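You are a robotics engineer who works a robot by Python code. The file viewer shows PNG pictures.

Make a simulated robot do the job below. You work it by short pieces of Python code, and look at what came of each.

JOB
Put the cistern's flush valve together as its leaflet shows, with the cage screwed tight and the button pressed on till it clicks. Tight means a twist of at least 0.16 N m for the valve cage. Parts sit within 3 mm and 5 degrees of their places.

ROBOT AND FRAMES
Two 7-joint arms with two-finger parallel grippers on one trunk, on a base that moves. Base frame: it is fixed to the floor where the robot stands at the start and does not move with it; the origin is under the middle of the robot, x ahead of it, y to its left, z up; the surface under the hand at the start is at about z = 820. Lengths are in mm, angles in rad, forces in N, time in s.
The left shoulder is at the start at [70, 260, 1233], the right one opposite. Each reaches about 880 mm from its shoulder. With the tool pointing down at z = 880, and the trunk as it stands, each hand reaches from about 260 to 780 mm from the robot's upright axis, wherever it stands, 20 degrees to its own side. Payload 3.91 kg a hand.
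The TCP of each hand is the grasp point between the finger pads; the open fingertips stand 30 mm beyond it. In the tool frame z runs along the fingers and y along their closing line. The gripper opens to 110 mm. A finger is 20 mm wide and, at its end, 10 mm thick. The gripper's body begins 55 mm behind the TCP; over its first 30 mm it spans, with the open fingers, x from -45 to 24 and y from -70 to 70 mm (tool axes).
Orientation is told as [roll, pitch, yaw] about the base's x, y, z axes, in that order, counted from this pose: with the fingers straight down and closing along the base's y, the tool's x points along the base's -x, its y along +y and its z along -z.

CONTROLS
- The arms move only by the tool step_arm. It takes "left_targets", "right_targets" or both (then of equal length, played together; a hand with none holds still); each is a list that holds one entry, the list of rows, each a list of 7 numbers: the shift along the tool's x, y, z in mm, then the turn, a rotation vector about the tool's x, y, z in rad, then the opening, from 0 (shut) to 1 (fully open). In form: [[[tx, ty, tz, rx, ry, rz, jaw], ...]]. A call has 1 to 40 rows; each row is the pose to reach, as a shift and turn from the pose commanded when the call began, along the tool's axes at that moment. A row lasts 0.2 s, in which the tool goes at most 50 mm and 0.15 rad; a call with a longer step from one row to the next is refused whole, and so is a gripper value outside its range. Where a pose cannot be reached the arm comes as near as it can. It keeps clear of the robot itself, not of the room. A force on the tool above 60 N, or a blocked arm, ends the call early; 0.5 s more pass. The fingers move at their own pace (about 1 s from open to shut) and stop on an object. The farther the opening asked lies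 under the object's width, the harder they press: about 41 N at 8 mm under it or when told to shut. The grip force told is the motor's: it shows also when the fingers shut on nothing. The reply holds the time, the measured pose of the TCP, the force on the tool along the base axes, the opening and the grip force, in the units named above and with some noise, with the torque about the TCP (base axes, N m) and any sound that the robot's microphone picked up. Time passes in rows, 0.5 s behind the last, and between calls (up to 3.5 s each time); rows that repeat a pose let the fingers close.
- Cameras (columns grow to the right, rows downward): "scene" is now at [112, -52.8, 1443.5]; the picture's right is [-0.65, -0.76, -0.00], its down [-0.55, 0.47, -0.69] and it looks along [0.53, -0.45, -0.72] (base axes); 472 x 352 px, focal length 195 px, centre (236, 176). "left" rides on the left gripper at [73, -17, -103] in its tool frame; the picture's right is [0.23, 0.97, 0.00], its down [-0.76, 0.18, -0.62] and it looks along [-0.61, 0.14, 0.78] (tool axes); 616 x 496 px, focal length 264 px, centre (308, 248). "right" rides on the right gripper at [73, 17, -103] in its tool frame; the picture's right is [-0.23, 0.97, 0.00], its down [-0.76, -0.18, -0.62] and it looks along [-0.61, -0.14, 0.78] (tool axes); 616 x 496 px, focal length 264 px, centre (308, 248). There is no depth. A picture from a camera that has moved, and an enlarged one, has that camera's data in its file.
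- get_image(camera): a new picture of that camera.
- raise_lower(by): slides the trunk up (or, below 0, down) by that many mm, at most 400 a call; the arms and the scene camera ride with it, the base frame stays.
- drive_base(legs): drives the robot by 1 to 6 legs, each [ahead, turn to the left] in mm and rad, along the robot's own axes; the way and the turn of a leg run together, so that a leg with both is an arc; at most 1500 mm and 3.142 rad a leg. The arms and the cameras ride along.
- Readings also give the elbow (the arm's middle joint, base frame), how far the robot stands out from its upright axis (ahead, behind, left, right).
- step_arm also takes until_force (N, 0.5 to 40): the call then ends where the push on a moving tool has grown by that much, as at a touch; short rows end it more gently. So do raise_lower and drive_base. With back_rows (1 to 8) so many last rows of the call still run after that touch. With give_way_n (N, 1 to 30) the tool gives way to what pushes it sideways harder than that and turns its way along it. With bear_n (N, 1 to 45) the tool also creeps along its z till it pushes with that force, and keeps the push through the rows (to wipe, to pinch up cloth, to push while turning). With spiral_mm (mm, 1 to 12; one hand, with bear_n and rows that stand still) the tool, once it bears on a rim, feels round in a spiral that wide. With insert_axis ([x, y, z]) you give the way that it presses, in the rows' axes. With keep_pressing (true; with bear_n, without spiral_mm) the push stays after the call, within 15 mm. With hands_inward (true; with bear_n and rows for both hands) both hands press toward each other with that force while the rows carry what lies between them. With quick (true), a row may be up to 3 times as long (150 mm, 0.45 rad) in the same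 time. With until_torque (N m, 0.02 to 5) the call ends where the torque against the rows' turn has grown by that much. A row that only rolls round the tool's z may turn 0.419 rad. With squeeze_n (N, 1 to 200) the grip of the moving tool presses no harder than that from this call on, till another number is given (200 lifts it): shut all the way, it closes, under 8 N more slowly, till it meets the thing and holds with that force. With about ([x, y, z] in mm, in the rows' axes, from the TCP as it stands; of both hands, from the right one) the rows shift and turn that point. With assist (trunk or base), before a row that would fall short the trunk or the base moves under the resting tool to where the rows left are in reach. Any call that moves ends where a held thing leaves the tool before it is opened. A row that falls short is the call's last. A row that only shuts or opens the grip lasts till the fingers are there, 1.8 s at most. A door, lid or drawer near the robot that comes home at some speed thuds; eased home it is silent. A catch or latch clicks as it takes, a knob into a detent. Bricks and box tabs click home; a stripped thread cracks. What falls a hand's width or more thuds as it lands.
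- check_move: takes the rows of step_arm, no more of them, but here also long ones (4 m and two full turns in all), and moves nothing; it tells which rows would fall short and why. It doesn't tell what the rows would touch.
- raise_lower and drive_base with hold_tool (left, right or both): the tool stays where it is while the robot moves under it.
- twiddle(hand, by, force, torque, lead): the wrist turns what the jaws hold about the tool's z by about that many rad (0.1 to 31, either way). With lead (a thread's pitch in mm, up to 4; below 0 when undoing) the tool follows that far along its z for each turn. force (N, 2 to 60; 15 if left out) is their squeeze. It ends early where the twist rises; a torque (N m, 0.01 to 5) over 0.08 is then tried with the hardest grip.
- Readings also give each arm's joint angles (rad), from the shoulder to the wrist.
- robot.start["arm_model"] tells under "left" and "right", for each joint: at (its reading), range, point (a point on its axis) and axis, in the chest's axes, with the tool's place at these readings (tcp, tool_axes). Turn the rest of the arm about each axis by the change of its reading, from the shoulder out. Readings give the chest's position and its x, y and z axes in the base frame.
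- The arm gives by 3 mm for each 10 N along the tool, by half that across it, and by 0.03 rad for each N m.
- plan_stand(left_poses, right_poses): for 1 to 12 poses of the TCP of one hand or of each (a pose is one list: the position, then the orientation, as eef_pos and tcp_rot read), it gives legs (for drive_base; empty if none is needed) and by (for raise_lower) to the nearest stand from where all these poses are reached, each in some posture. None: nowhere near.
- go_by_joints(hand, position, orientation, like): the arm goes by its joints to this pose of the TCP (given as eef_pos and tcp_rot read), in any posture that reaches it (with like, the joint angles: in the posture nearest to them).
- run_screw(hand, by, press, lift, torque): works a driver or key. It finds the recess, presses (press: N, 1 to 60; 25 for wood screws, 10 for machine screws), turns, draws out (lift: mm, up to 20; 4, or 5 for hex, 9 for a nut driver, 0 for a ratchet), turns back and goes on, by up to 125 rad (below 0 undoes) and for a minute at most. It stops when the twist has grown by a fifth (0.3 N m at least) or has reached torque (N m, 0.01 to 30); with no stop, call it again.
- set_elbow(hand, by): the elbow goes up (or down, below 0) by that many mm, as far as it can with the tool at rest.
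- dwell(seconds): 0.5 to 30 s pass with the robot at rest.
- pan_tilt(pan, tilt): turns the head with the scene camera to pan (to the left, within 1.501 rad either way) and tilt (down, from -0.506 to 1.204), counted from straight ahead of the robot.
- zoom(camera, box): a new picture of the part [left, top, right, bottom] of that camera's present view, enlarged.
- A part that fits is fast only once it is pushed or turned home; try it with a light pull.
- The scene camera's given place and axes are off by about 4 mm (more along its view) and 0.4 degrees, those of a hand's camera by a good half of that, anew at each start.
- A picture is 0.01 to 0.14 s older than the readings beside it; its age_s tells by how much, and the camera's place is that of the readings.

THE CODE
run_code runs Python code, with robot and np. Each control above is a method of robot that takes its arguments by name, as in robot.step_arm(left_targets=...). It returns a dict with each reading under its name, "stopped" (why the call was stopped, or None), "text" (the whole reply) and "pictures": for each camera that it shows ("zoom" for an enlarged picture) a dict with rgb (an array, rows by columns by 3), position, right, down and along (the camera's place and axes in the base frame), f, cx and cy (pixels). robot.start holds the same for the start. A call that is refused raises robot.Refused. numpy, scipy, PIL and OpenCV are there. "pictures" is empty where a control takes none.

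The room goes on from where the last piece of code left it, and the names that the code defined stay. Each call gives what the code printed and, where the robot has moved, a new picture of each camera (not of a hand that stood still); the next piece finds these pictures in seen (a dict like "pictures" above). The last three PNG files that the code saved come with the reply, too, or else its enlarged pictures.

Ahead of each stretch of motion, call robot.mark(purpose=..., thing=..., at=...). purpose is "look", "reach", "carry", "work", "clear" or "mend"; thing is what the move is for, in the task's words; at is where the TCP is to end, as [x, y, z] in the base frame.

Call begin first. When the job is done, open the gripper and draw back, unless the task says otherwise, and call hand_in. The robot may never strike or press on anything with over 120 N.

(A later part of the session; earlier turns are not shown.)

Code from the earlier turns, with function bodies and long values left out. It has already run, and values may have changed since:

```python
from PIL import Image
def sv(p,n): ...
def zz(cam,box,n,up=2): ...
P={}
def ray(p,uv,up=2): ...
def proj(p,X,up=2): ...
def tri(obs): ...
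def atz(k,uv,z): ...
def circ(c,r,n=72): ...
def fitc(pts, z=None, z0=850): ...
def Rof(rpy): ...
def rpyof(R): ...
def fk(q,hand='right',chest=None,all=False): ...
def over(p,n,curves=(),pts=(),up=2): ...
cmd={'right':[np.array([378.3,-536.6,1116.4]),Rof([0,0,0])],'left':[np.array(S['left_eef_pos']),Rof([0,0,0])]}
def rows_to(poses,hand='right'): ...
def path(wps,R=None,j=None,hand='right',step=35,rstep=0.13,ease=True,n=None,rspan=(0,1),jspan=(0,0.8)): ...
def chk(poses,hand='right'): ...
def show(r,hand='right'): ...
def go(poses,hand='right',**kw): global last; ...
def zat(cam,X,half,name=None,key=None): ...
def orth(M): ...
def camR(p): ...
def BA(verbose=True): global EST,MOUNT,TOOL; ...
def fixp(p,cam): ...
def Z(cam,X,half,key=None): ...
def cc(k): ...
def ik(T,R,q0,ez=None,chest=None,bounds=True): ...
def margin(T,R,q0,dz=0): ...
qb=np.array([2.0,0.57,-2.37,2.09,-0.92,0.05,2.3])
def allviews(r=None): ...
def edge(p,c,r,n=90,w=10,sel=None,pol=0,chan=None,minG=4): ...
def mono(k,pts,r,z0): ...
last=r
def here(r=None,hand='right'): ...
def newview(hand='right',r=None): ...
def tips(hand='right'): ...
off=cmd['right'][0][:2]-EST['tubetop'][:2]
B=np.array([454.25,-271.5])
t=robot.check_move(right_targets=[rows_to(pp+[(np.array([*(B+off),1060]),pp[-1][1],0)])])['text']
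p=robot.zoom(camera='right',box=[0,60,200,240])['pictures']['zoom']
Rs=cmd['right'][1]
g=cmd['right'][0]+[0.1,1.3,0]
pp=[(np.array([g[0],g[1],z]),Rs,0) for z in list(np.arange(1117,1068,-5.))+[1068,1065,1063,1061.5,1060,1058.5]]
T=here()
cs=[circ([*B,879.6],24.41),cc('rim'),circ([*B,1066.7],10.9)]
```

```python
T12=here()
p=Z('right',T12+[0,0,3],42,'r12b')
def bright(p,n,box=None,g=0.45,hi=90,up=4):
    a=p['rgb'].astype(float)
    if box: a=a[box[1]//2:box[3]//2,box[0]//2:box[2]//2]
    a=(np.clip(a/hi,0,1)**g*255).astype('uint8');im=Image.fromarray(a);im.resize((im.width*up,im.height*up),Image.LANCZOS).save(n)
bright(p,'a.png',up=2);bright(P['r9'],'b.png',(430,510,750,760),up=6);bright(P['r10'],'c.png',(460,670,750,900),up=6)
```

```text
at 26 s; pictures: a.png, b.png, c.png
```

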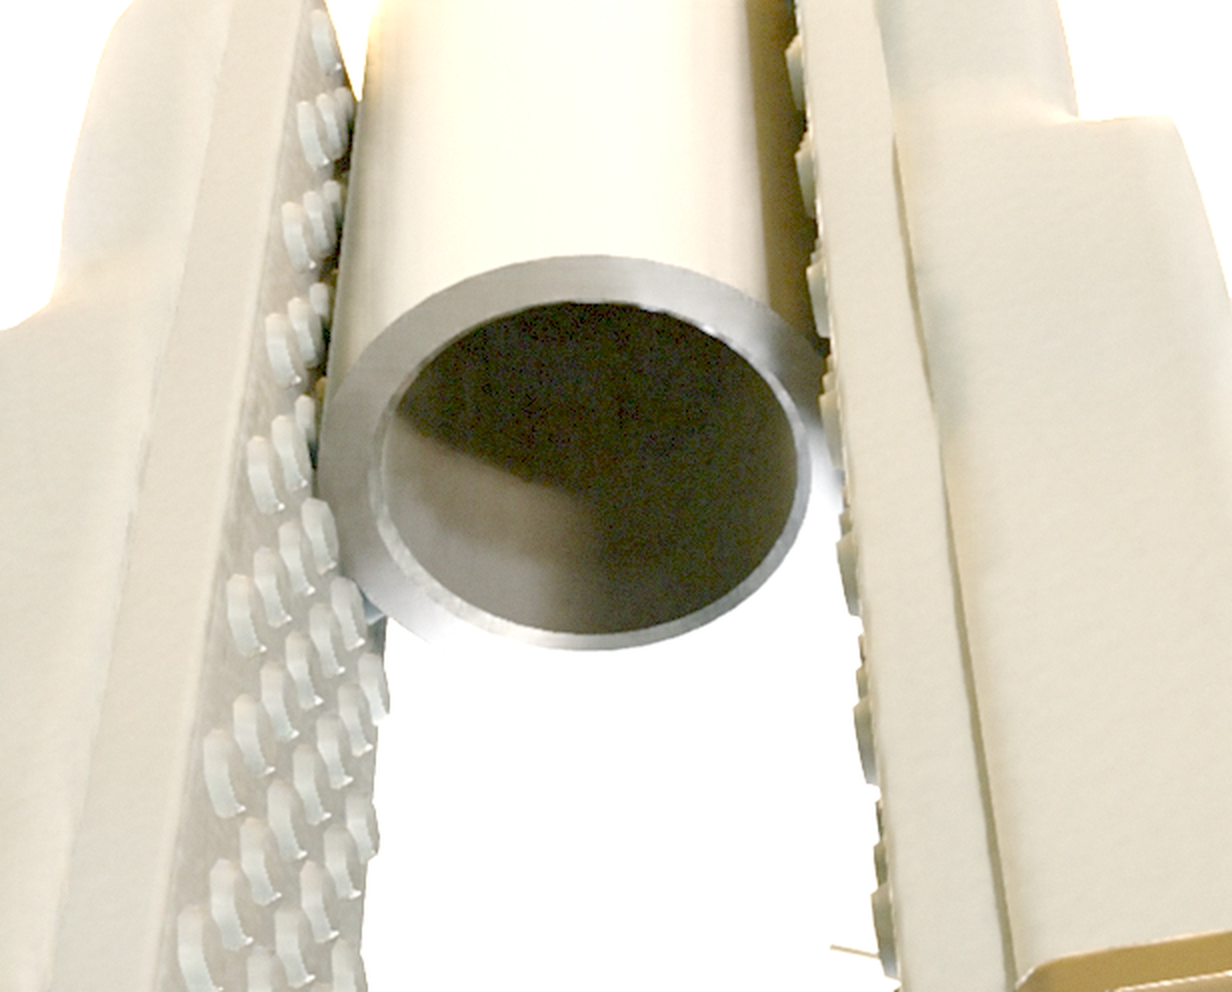

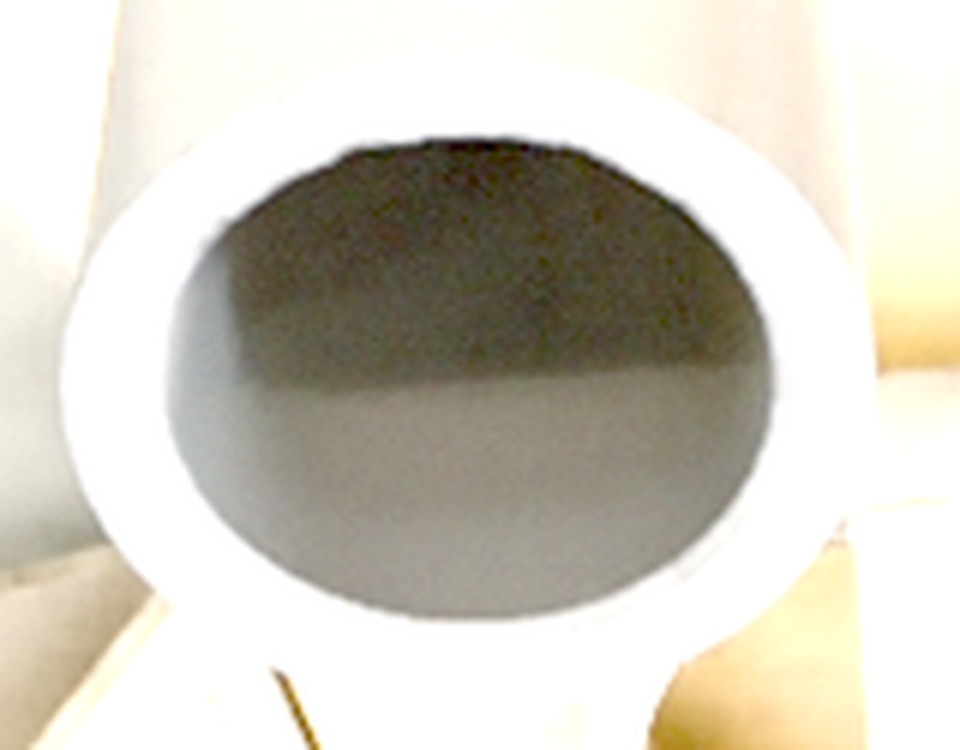

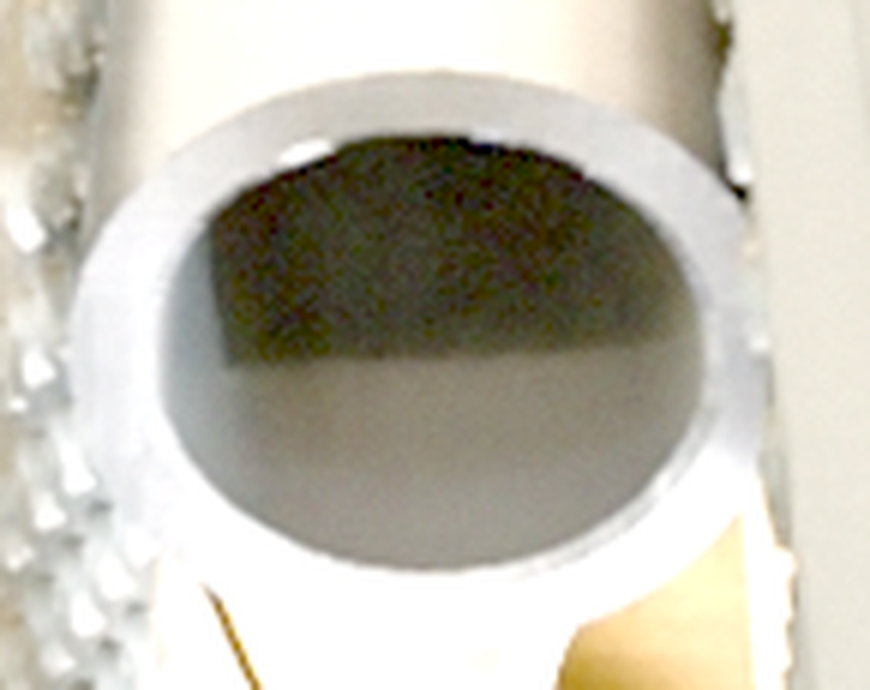

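```python
def anchor(k,pts,c,r):
    """shift this picture's camera so that the known circle fits"""
    q,_=fitc({k:pts},z=c[2]);P[k]['position']=P[k]['position']+np.r_[np.array(c[:2])-q[:2],0];return q
rimc=EST['rim']
print(anchor('r12',[(319,435),(901,435),(608,113),(400,207),(815,205),(370,610),(860,598)],rimc,33.5))
print(anchor('l12',[(470,126),(360,168),(322,213),(760,833),(640,810),(590,785),(820,824)],rimc,33.5))
print(anchor('s12',[(351,390),(583,385),(465,484),(375,338)],rimc,33.5))
ft={'r12':[(376,530),(846,530),(610,281),(440,355),(780,353),(410,662),(812,662)],'l12':[(117,350),(240,217),(160,252),(330,720),(420,771),(490,786)],'s12':[(371,310),(547,305),(400,259),(520,255)]}
print('foot',fitc(ft,z0=922),fitc({k:ft[k] for k in('r12','l12')},z0=922))
e=edge(P['r12b'],T12+[0,0,3],10.9,w=14,sel=lambda u,v:v>600 or v<330);q_=mono('r12b',e,10.9,T12[2]+3);print('top now (tool)',P['r12b']['R'].T@(q_[0]-P['r12b']['T']),q_[1:])
e=edge(P['r10'],EST['tubetop'][:3],10.9,w=4,sel=lambda u,v:v>840 or v<730);q_=mono('r10',e,10.9,1022);print('top at pick (tool)',P['r10']['R'].T@(q_[0]-P['r10']['T']),q_[1:])
pc=np.array([atz('r6',uv,922) for uv in [(592,640),(683,680),(632,768),(535,722)]]);print(pc);d=np.roll(pc,-1,0)-pc;print(np.linalg.norm(d,axis=1),np.degrees(np.arctan2(d[:,1],d[:,0]))%90)
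print('peg dia',np.linalg.norm(atz('s12',(758,70),840)-atz('s12',(780,70),840)))
```

```text
[ 453.73 -271.92   33.71]
[ 454.71 -272.39   33.75]
[ 453.39 -273.17   33.35]
foot (array([ 454.17, -271.77,   24.5 ,  921.92]), 0.44008342465474926) (array([ 454.17, -271.94,   24.46,  922.26]), 0.11502333874044744)
top now (tool) [ 0.46  0.16 -3.32] (0.02, 50)
top at pick (tool) [ 0.8   0.22 -3.75] (0.04, 47)
[[ 447.15 -273.36  922.  ]
 [ 449.75 -267.07  922.  ]
 [ 457.03 -269.86  922.  ]
 [ 453.79 -276.74  922.  ]]
[6.81 7.79 7.6  7.46] [67.54 68.98 64.84 63.01]
peg dia 7.717016400582028
at 26 s; pictures: none, as the robot has not moved
```

```python
cmd['right'][0]=np.array([g[0],g[1],1106.0]);g=g+[0.05,0.35,0]
pp=[(np.array([g[0],g[1],z]),Rs,0) for z in [1105.5,1104.5,1103.3,1102,1100,1097]+list(np.arange(1093,1068,-5.))+[1068,1065,1063,1061.5,1060,1058.5]]
r=go(pp,until_force=5);allviews();T=here();print(T)
cs=[circ([*B,879.6],24.41),cc('rim'),circ([*B,1066.7],10.9)]
over(Z('right',[454,-272,900],50,'r13'),'a.png',cs)
over(Z('left',[454,-272,890],50,'l13'),'c.png',cs)
```

```text
t 27.3 stopped stopped in row 5 (right hand): the force on the tool changed by as much as was asked; the commanded pose now lies on the row's line, as far along as the tool got | pos [454.7, -270.7, 1106.9] rot [0.002, 0.001, 1.7] F [-0.5, -0.3, 1.0] Tq [-0.05, 0.05, -0.02] open 20.9 grip 16.6 q [-0.805, 2.538, 0.887, 2.119, -1.089, 0.422, 1.272] chest [0.5, -0.9, 1242.0]
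   right joints allow a turn about the tool's z of : [1.745, -4.189]
   stopped in row 5 (right hand) : the force on the tool changed by as much as was asked; the commanded pose now lies on the row's line, as far along as the tool got
[ 454.8  -271.13 1106.66]
at 27 s; pictures: scene, a.png, c.png
```

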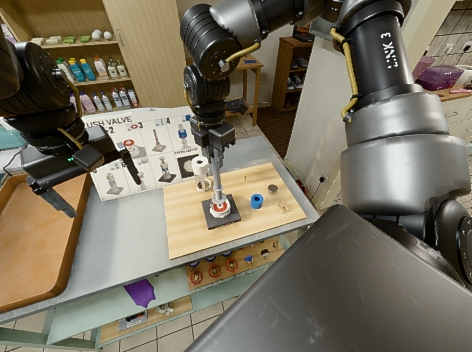

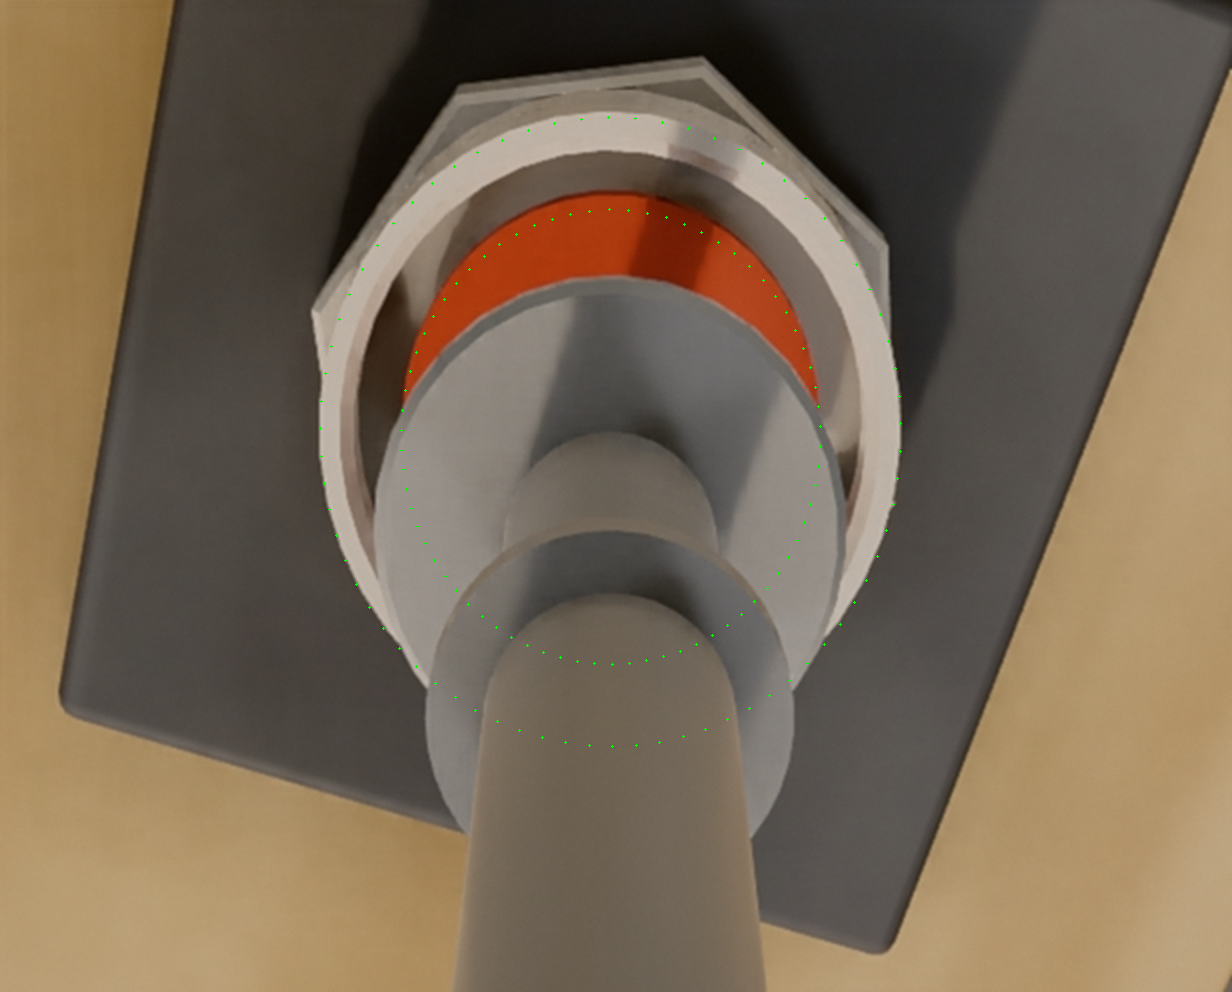

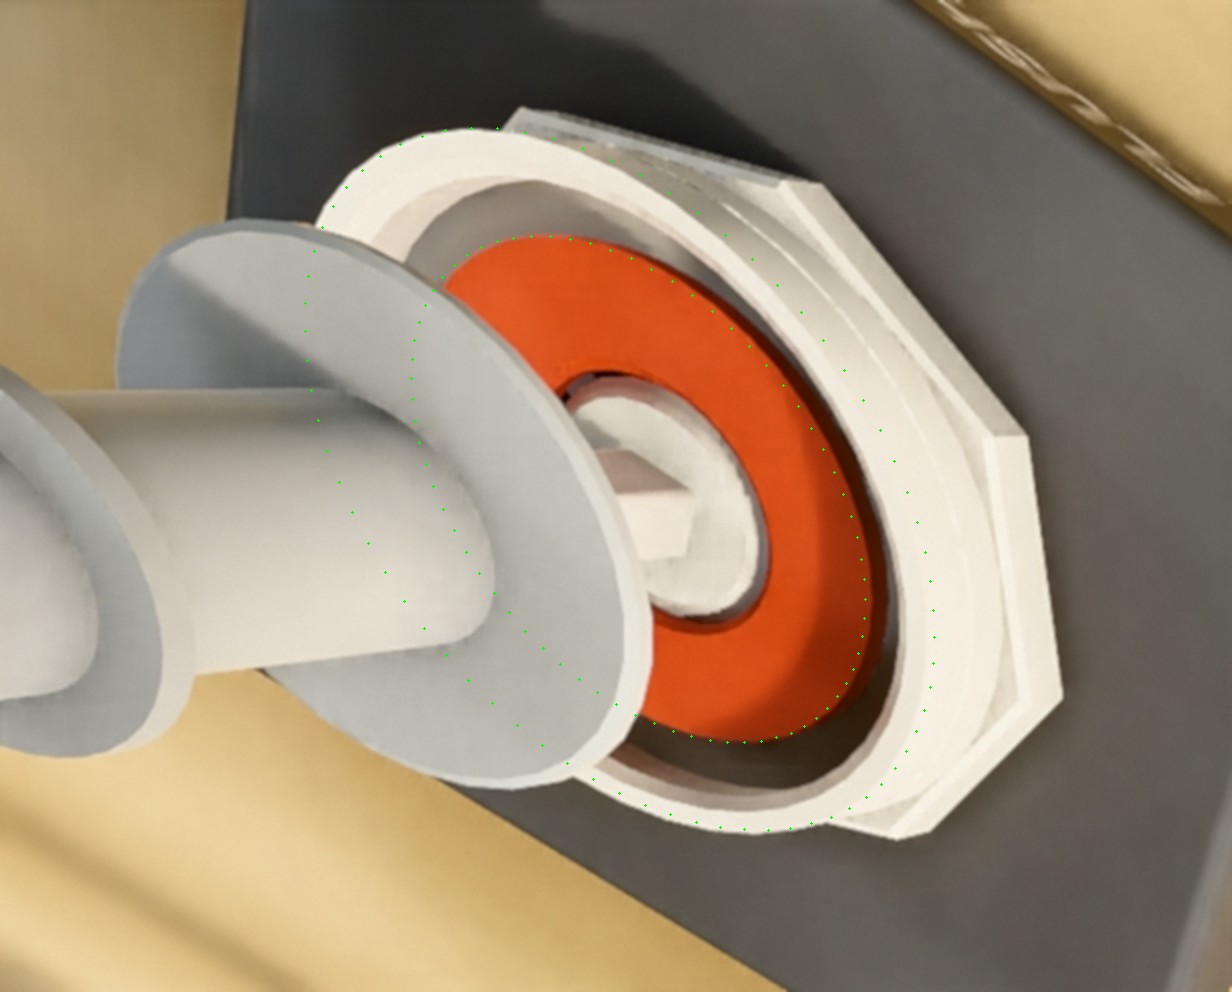

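```python
robot.mark(purpose='work',thing='overflow tube',at=[454,-271.5,1064])
cmd['right'][0]=np.array([g[0],g[1],1106.0])
pp=[(cmd['right'][0],Rof([0,0,y]),0) for y in list(np.arange(1.65,1.099,-0.05))+[1.1,1.1]]
r=go(pp,bear_n=3,until_torque=0.1);allviews();T=here();print(T)
over(Z('right',[454,-272,900],50,'r13'),'a.png',cs)
over(Z('left',[454,-272,890],50,'l13'),'c.png',cs)
```

```text
t 30.3 stopped None | pos [454.3, -270.3, 1106.7] rot [-0.006, 0.001, 1.101] F [0.2, -0.6, 3.6] Tq [-0.12, -0.03, 0.0] open 20.9 grip 16.4 q [-0.808, 2.534, 0.894, 2.124, -1.091, 0.414, 1.876] chest [0.1, -0.6, 1242.1]
   left_mean force : [0.04, 0.02, 0.03]
   right_mean force : [-0.16, -0.31, 2.47]
   right joints allow a turn about the tool's z of : [1.047, -4.887]
[ 454.38 -270.45 1106.58]
at 30 s; pictures: scene, right, a.png, c.png
```

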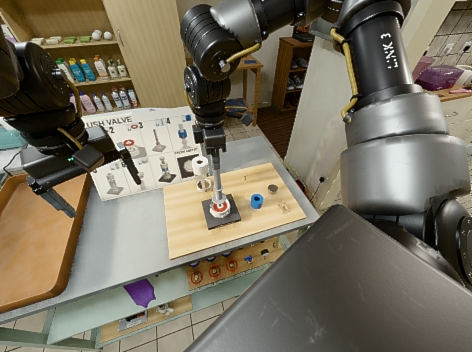

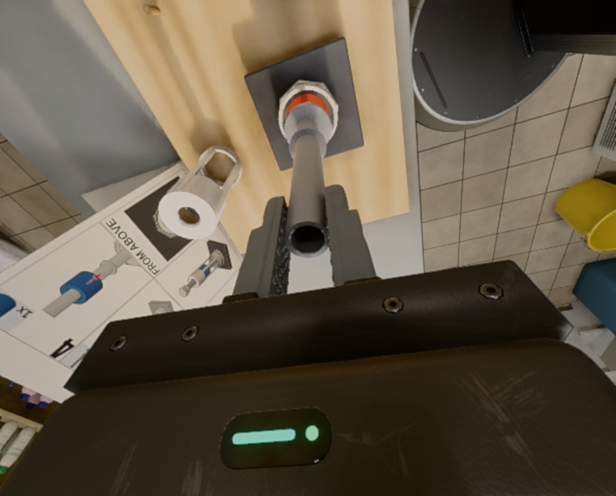

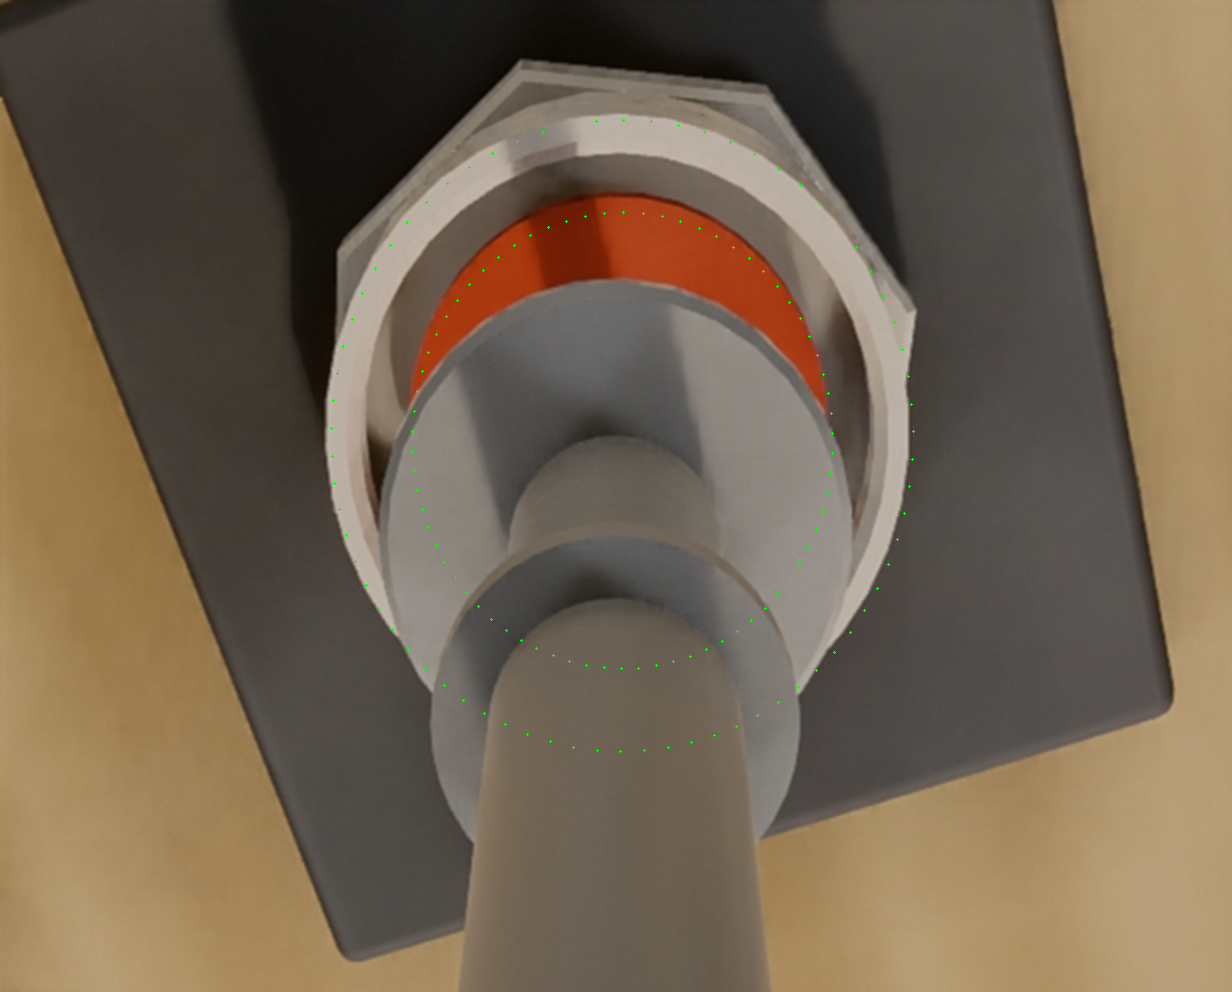

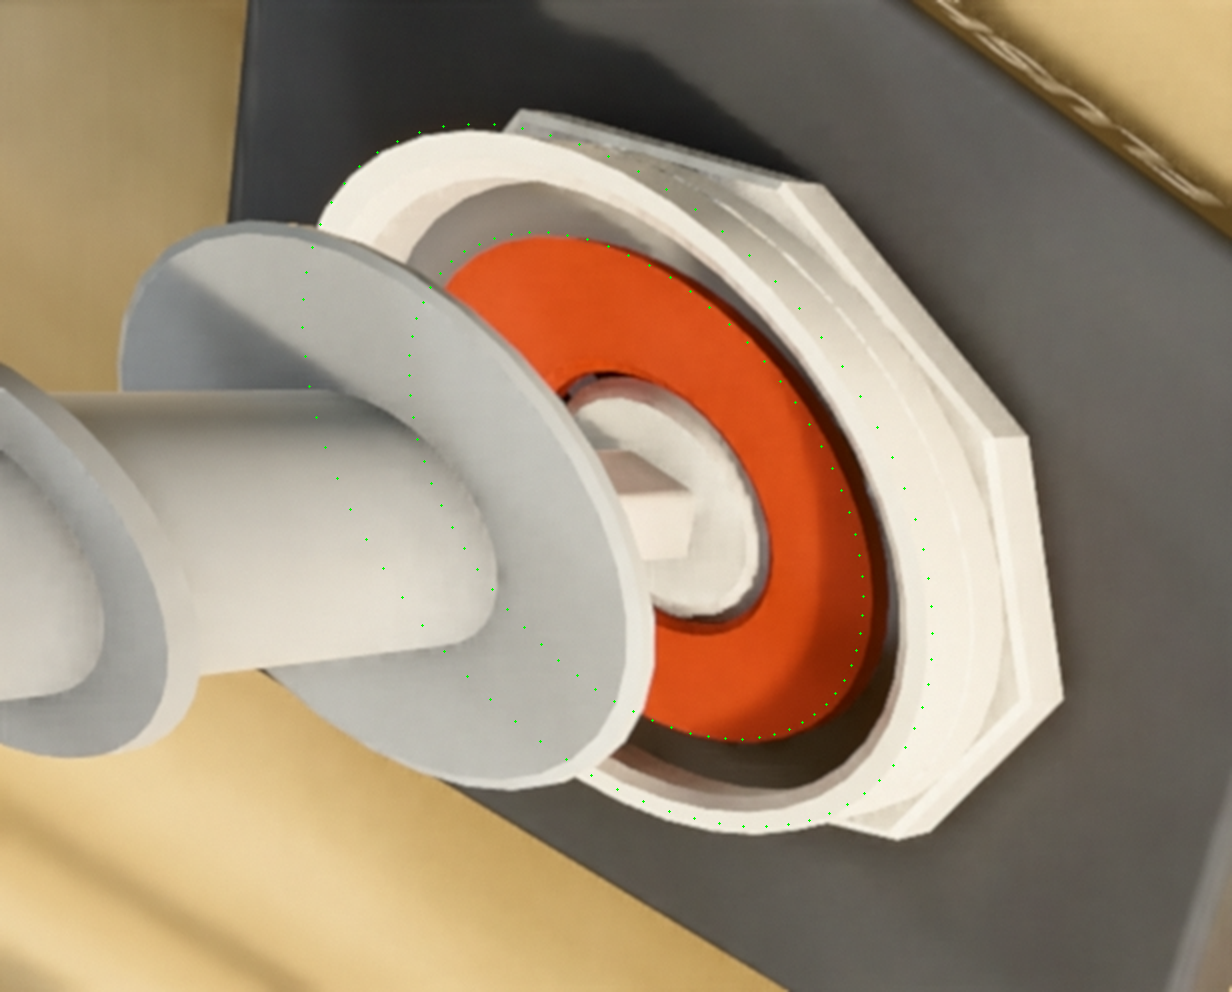

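```python
c0=cmd['right'][0]+[0,-0.6,0]
pp=[(c0,Rof([0,0,y]),0) for y in list(np.arange(1.05,0.099,-0.05))]
r=go(pp,bear_n=3,until_torque=0.1);allviews();T=here();print(T)
over(Z('right',[454,-272,900],50,'r13'),'a.png',cs)
over(Z('left',[454,-272,890],50,'l13'),'c.png',cs)
```

```text
t 33.5 stopped stopped in row 14 (right hand): the torque grew by the amount asked; the commanded pose is now the measured one | pos [454.9, -271.5, 1101.5] rot [-0.002, -0.004, 0.51] F [0.2, 0.1, 0.3] Tq [0.07, 0.02, 0.06] open 20.9 grip 16.7 q [-0.82, 2.532, 0.892, 2.128, -1.087, 0.401, 2.468] chest [0.5, -0.7, 1242.0]
   right joints allow a turn about the tool's z of : [0.524, -5.411]
   stopped in row 14 (right hand) : the torque grew by the amount asked; the commanded pose is now the measured one
[ 454.56 -271.24 1101.08]
at 34 s; pictures: scene, right, a.png, c.png
```

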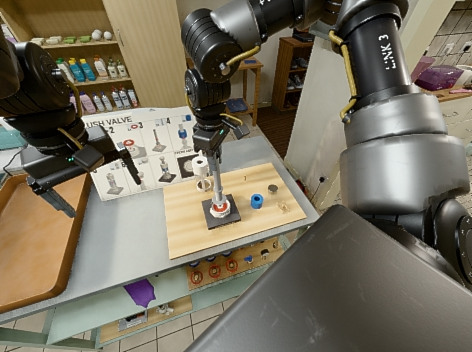

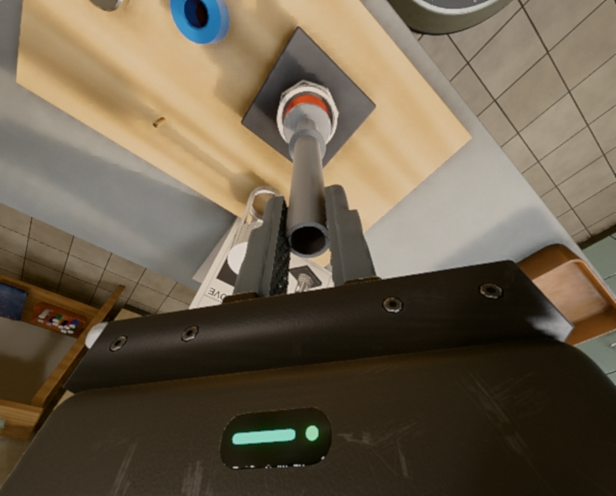

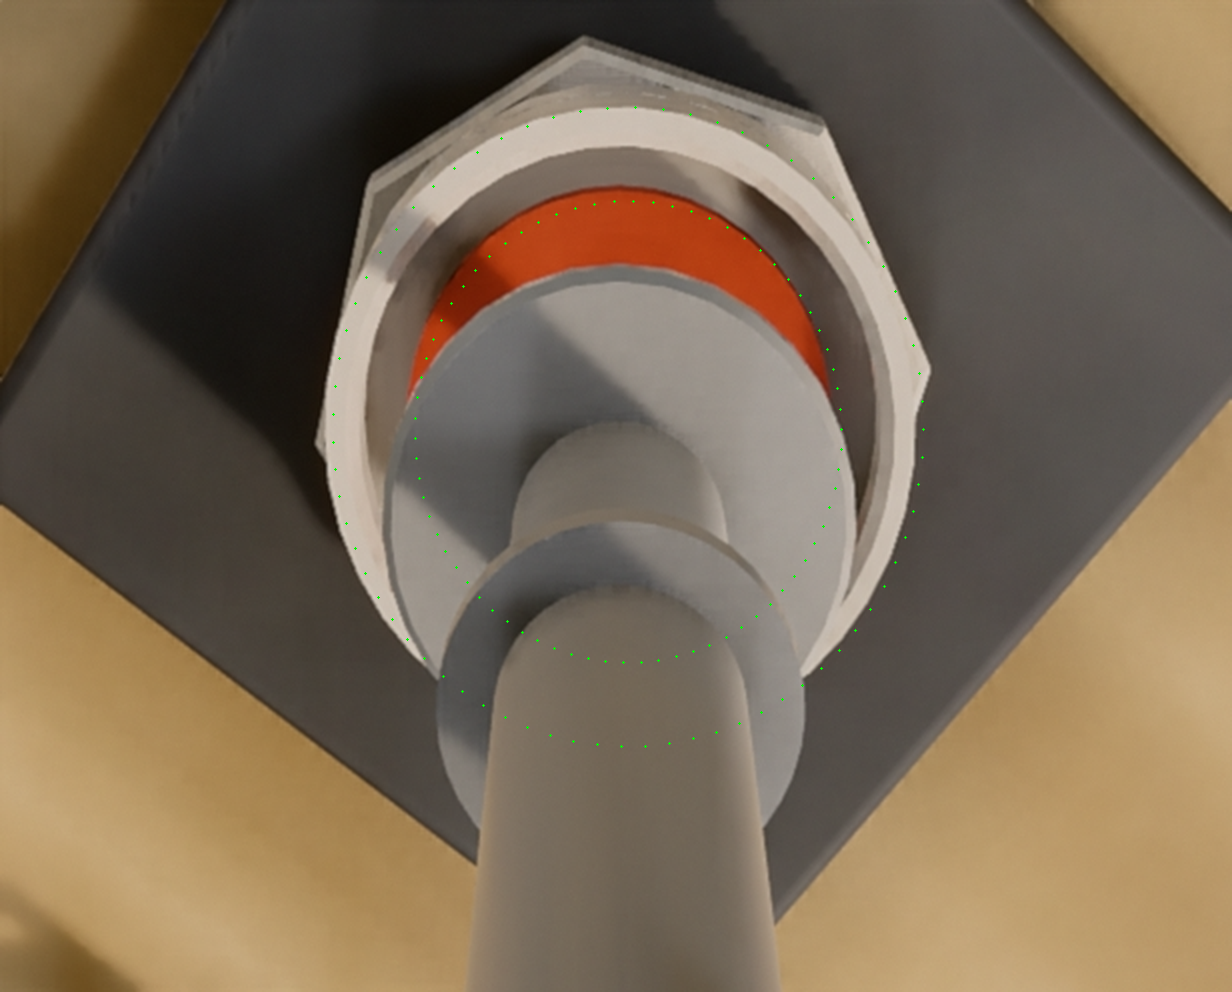

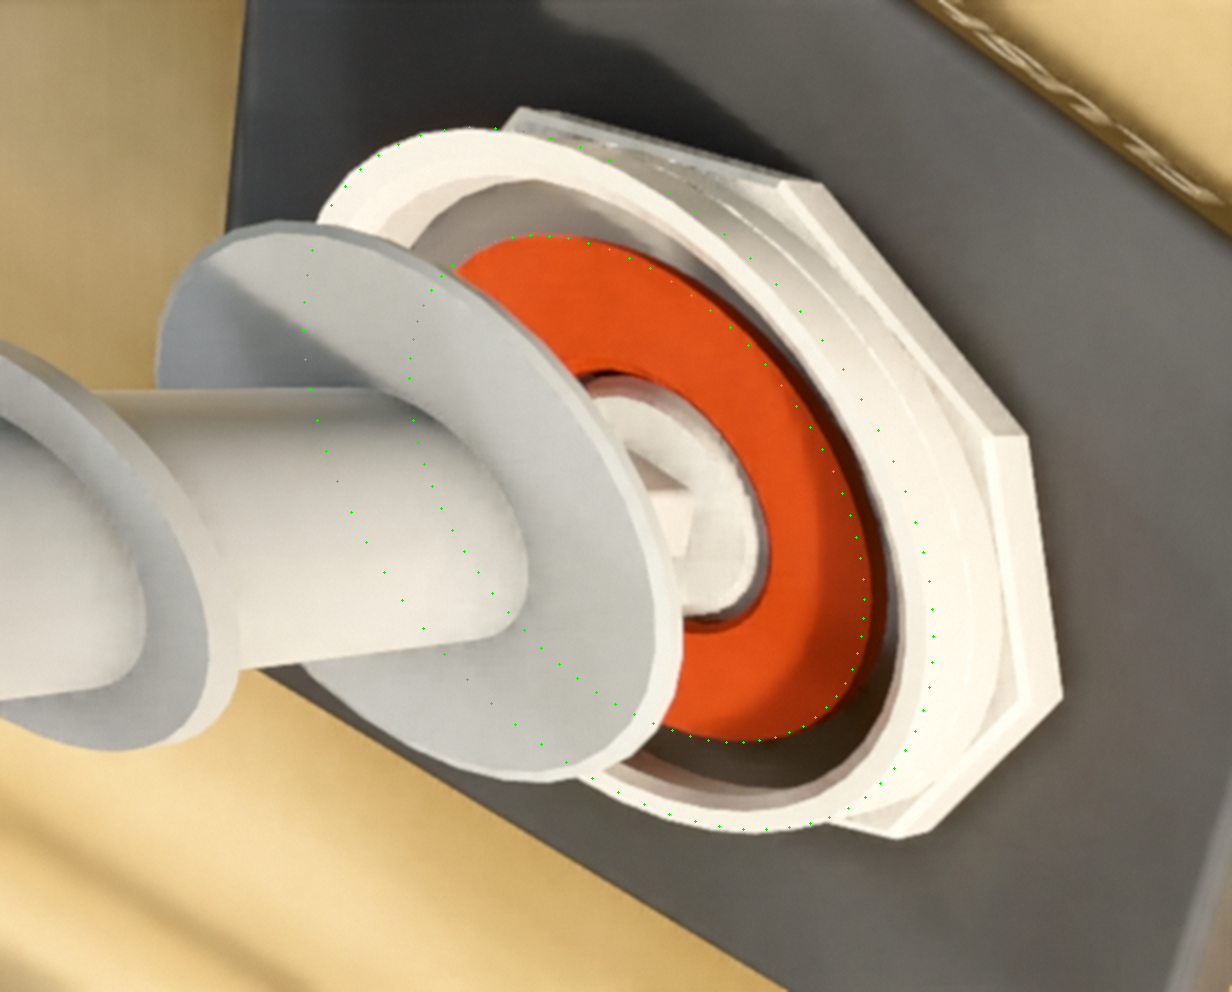

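```python
robot.mark(purpose='carry',thing='overflow tube',at=[454.3,-271.4,1064])
cmd['right']=[T.copy(),Rof(last['right_tcp_rot'])];Rs=Rof([0,0,0.58])
pp=[(np.array([454.5,-271.4,z]),Rs,0) for z in [1100.5,1098]+list(np.arange(1094,1068,-5.))+[1066,1064,1062.5,1061,1059.5,1058]]
chk(pp)
r=go(pp,until_force=6);allviews();T=here();print(T)
over(Z('right',[454,-272,900],50,'r14'),'a.png',cs)
over(Z('scene',[454,-272,900],29,'s14'),'b.png',cs)
over(Z('left',[454,-272,890],50,'l14'),'c.png',cs)
```

```text
every row is in reach
t 36.8 stopped stopped in row 14 (right hand): the force on the tool changed by as much as was asked; the commanded pose now lies on the row's line, as far along as the tool got | pos [454.3, -271.8, 1064.0] rot [0.0, -0.005, 0.574] F [0.8, -0.5, 0.1] Tq [0.01, -0.04, 0.01] open 20.9 grip 17.7 q [-0.894, 2.538, 0.855, 2.14, -1.038, 0.305, 2.416] chest [0.6, -0.7, 1242.0]
   right joints allow a turn about the tool's z of : [0.524, -5.411]
   stopped in row 14 (right hand) : the force on the tool changed by as much as was asked; the commanded pose now lies on the row's line, as far along as the tool got
[ 454.55 -271.59 1063.56]
at 37 s; pictures: scene, right, a.png, b.png, c.png
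```

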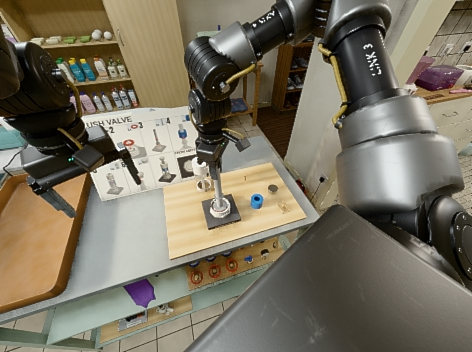

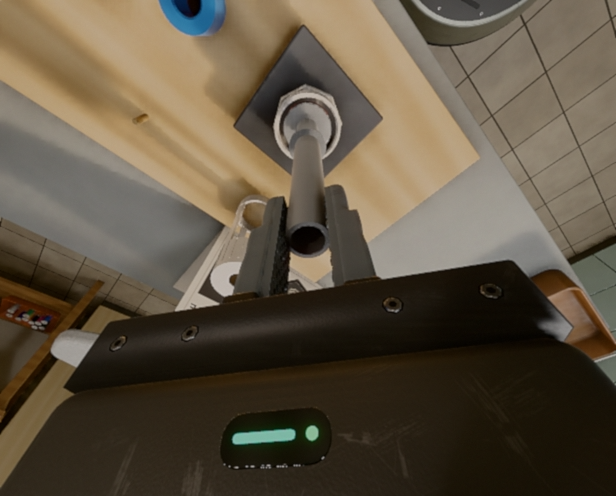

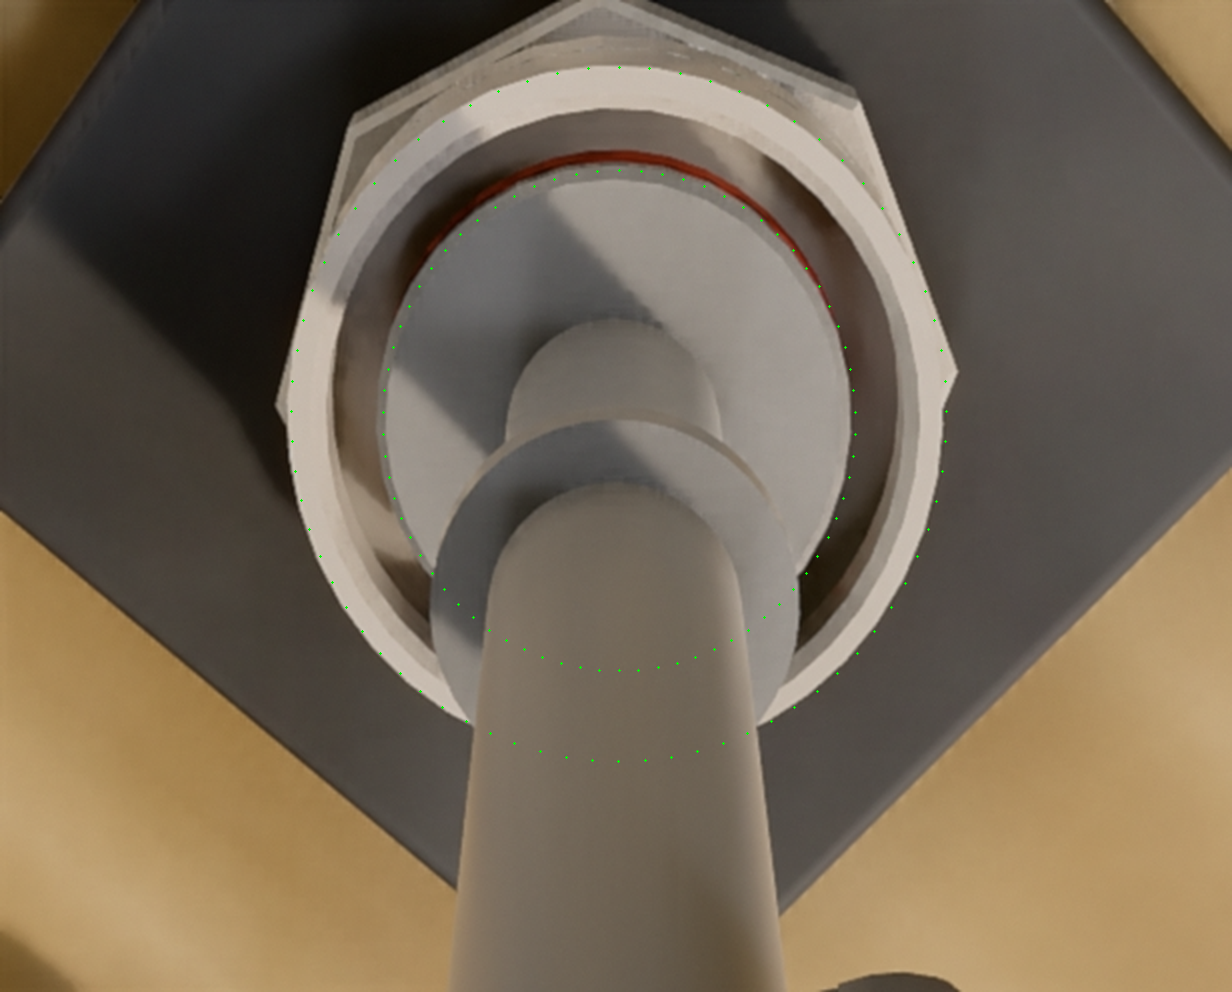

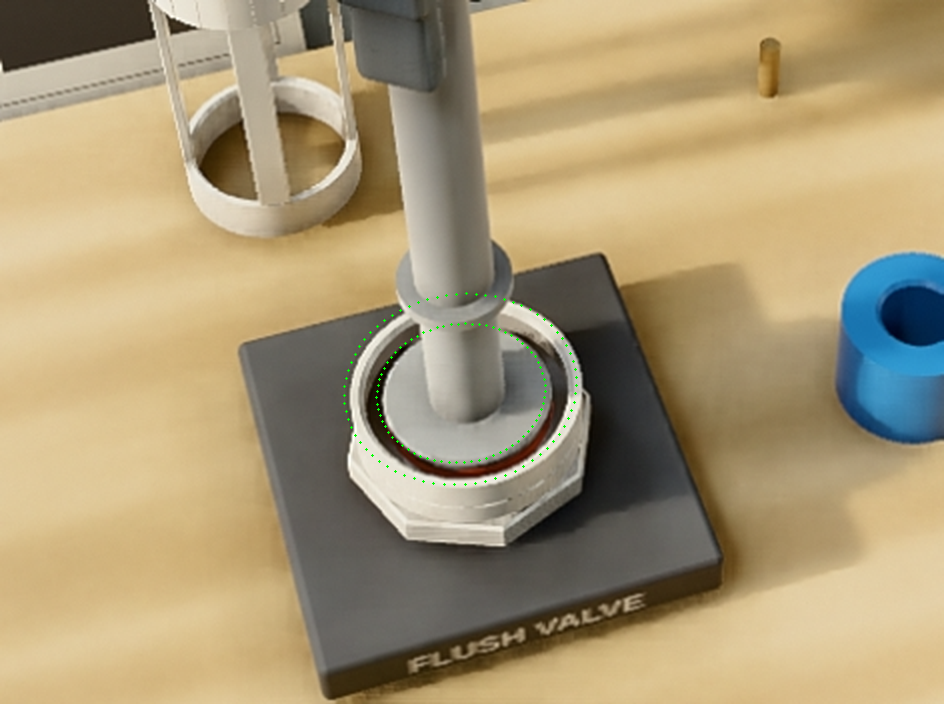

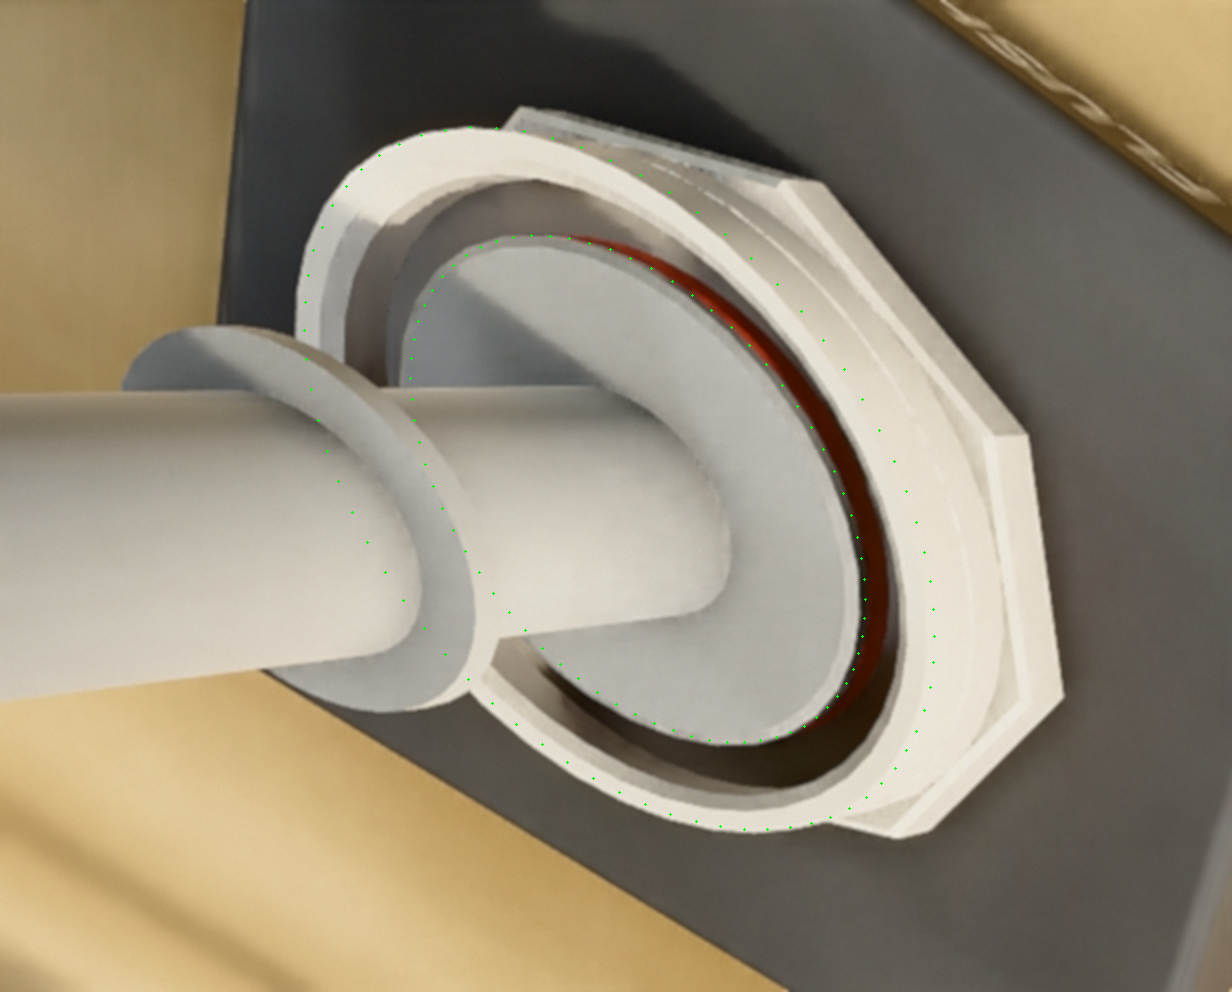

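```python
def Rtilt(th,ph,up=1):
    z=np.array([np.sin(th)*np.cos(ph),np.sin(th)*np.sin(ph),-np.cos(th)]);x=up*np.array([np.cos(th)*np.cos(ph),np.cos(th)*np.sin(ph),np.sin(th)])
    return np.stack([x,np.cross(z,x),z],1)
th=np.radians(50);qa=np.array(last['right_joint angles'])
for name,q0 in (('B',np.r_[qb[:6],0]),('A',np.r_[qa[:6],0])):
 for ph in (-0.4,0,0.4,0.8,1.2):
    R=Rtilt(th,ph);print(name,ph)
    for G in ([395.9,-399.3,856],[454.3,-271.5,1105],[454.3,-271.5,961]):
        T_=np.array(G)-20*R[:,2];m,e,q_=margin(T_,R,q0,9);pts=fk(q_,chest=[1,0,1242],all=True)[2];print('   ',m,e,q_,'elbow',pts[3].round(),'wrist',pts[5].round())
```

```text
B -0.4
    0.12 0.0 [ 1.08  1.1  -1.92  2.4  -0.89 -1.59 -0.25] elbow [ 240. -584. 1140.] wrist [ 247. -337.  991.]
    -0.19 0.0 [ 2.44 -0.1  -2.55  2.7  -1.17 -0.57  1.34] elbow [ 332. -204. 1512.] wrist [ 306. -209. 1240.]
    -0.24 0.0 [ 1.79 -0.32 -2.8   2.58 -1.65 -0.81  2.  ] elbow [ 425. -132. 1291.] wrist [ 306. -209. 1096.]
B 0
    -0.18 0.0 [ 1.43  0.66 -2.75  2.35 -1.64 -1.85  0.94] elbow [ 370. -483. 1172.] wrist [ 234. -400.  991.]
    -0.24 0.0 [ 2.46  0.29 -2.61  2.75 -0.98 -0.91  0.59] elbow [ 323. -353. 1510.] wrist [ 293. -272. 1240.]
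    -0.04 0.0 [-0.03  0.27 -0.19  2.56  0.23 -1.63 -3.04] elbow [  92. -355.  875.] wrist [ 293. -272. 1096.]
B 0.4
    -0.48 0.1 [ 1.43  0.59 -3.04  2.17 -1.91 -2.3   1.21] elbow [ 379. -469. 1168.] wrist [ 247. -462.  991.]
    -0.13 0.0 [ 2.38  1.08 -2.31  2.65 -0.79 -0.58 -0.62] elbow [ 222. -583. 1372.] wrist [ 306. -334. 1240.]
    0.02 0.0 [ 1.4   1.24 -1.92  2.49 -0.3  -0.88 -1.43] elbow [ 216. -609. 1206.] wrist [ 306. -334. 1096.]
B 0.8
    0.47 0.0 [ 0.24  1.53 -1.09  2.04 -0.03  0.08 -2.16] elbow [  95. -637. 1206.] wrist [ 283. -515.  991.]
    0.06 0.0 [ 2.05  1.36 -1.9   2.46 -0.75 -0.1  -1.26] elbow [ 171. -624. 1283.] wrist [ 342. -387. 1240.]
    0.18 0.0 [ 1.14  1.35 -1.52  2.34 -0.44 -0.32 -1.73] elbow [ 174. -622. 1196.] wrist [ 342. -387. 1096.]
B 1.2
    0.67 0.0 [ 0.51  1.45 -1.14  1.84 -0.45  0.44 -2.43] elbow [ 117. -632. 1186.] wrist [ 337. -549.  991.]
    0.29 0.0 [ 1.8   1.35 -1.65  2.23 -0.78  0.33 -1.68] elbow [ 182. -622. 1266.] wrist [ 395. -422. 1240.]
    0.39 0.0 [ 1.08  1.3  -1.34  2.13 -0.64  0.15 -2.02] elbow [ 188. -617. 1188.] wrist [ 395. -422. 1096.]
A -0.4
    -0.34 0.0 [-1.49  2.61  0.09  2.39 -0.16 -1.62 -0.02] elbow [ 400. -449. 1237.] wrist [ 247. -337.  991.]
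    -0.43 0.1 [-0.98  2.99  1.05  2.79 -1.75 -0.32  1.48] elbow [ 393. -289. 1441.] wrist [ 306. -209. 1240.]
    -0.64 0.7 [-1.48  3.21  0.63  2.62 -2.04 -0.69  2.  ] elbow [ 448. -218. 1252.] wrist [ 306. -209. 1096.]
A 0
    -0.49 0.1 [-1.64  2.73  0.08  2.35 -1.27 -1.86  0.95] elbow [ 416. -409. 1187.] wrist [ 234. -400.  991.]
    -0.26 0.1 [-0.74  2.82  0.64  2.78 -1.17 -0.88  0.71] elbow [ 335. -361. 1495.] wrist [ 293. -272. 1240.]
    -0.07 0.0 [-1.22  2.56  0.27  2.56  0.24 -1.41 -0.88] elbow [ 382. -462. 1323.] wrist [ 293. -272. 1096.]
A 0.4
    -0.22 0.0 [-1.37  1.9  -0.    2.21  0.75 -0.39 -2.  ] elbow [ 196. -618. 1236.] wrist [ 247. -462.  991.]
    -0.11 0.0 [-0.49  2.29  0.25  2.62 -0.26 -0.64 -0.83] elbow [ 217. -539. 1453.] wrist [ 306. -334. 1240.]
    -0.03 0.0 [-1.19  2.27  0.14  2.5   0.63 -0.86 -1.71] elbow [ 310. -548. 1306.] wrist [ 306. -334. 1096.]
A 0.8
    0.01 0.0 [-1.14  1.8   0.    2.04  0.34  0.07 -2.07] elbow [ 163. -628. 1250.] wrist [ 283. -515.  991.]
    0.06 0.0 [-0.43  2.01  0.28  2.45 -0.3  -0.12 -1.32] elbow [ 169. -599. 1383.] wrist [ 342. -387. 1240.]
    0.15 0.0 [-1.    2.18  0.09  2.34  0.35 -0.32 -1.75] elbow [ 271. -569. 1334.] wrist [ 342. -387. 1096.]
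A 1.2
    -0.03 0.0 [-1.18  1.96  0.02  1.84  0.3   0.46 -2.18] elbow [ 216. -610. 1268.] wrist [ 337. -549.  991.]
    0.28 0.0 [-0.56  1.97  0.41  2.23 -0.34  0.35 -1.66] elbow [ 179. -603. 1363.] wrist [ 395. -422. 1240.]
    0.18 0.0 [-0.98  2.2   0.13  2.13  0.23  0.17 -1.89] elbow [ 275. -564. 1343.] wrist [ 395. -422. 1096.]
at 37 s; pictures: none, as the robot has not moved
```

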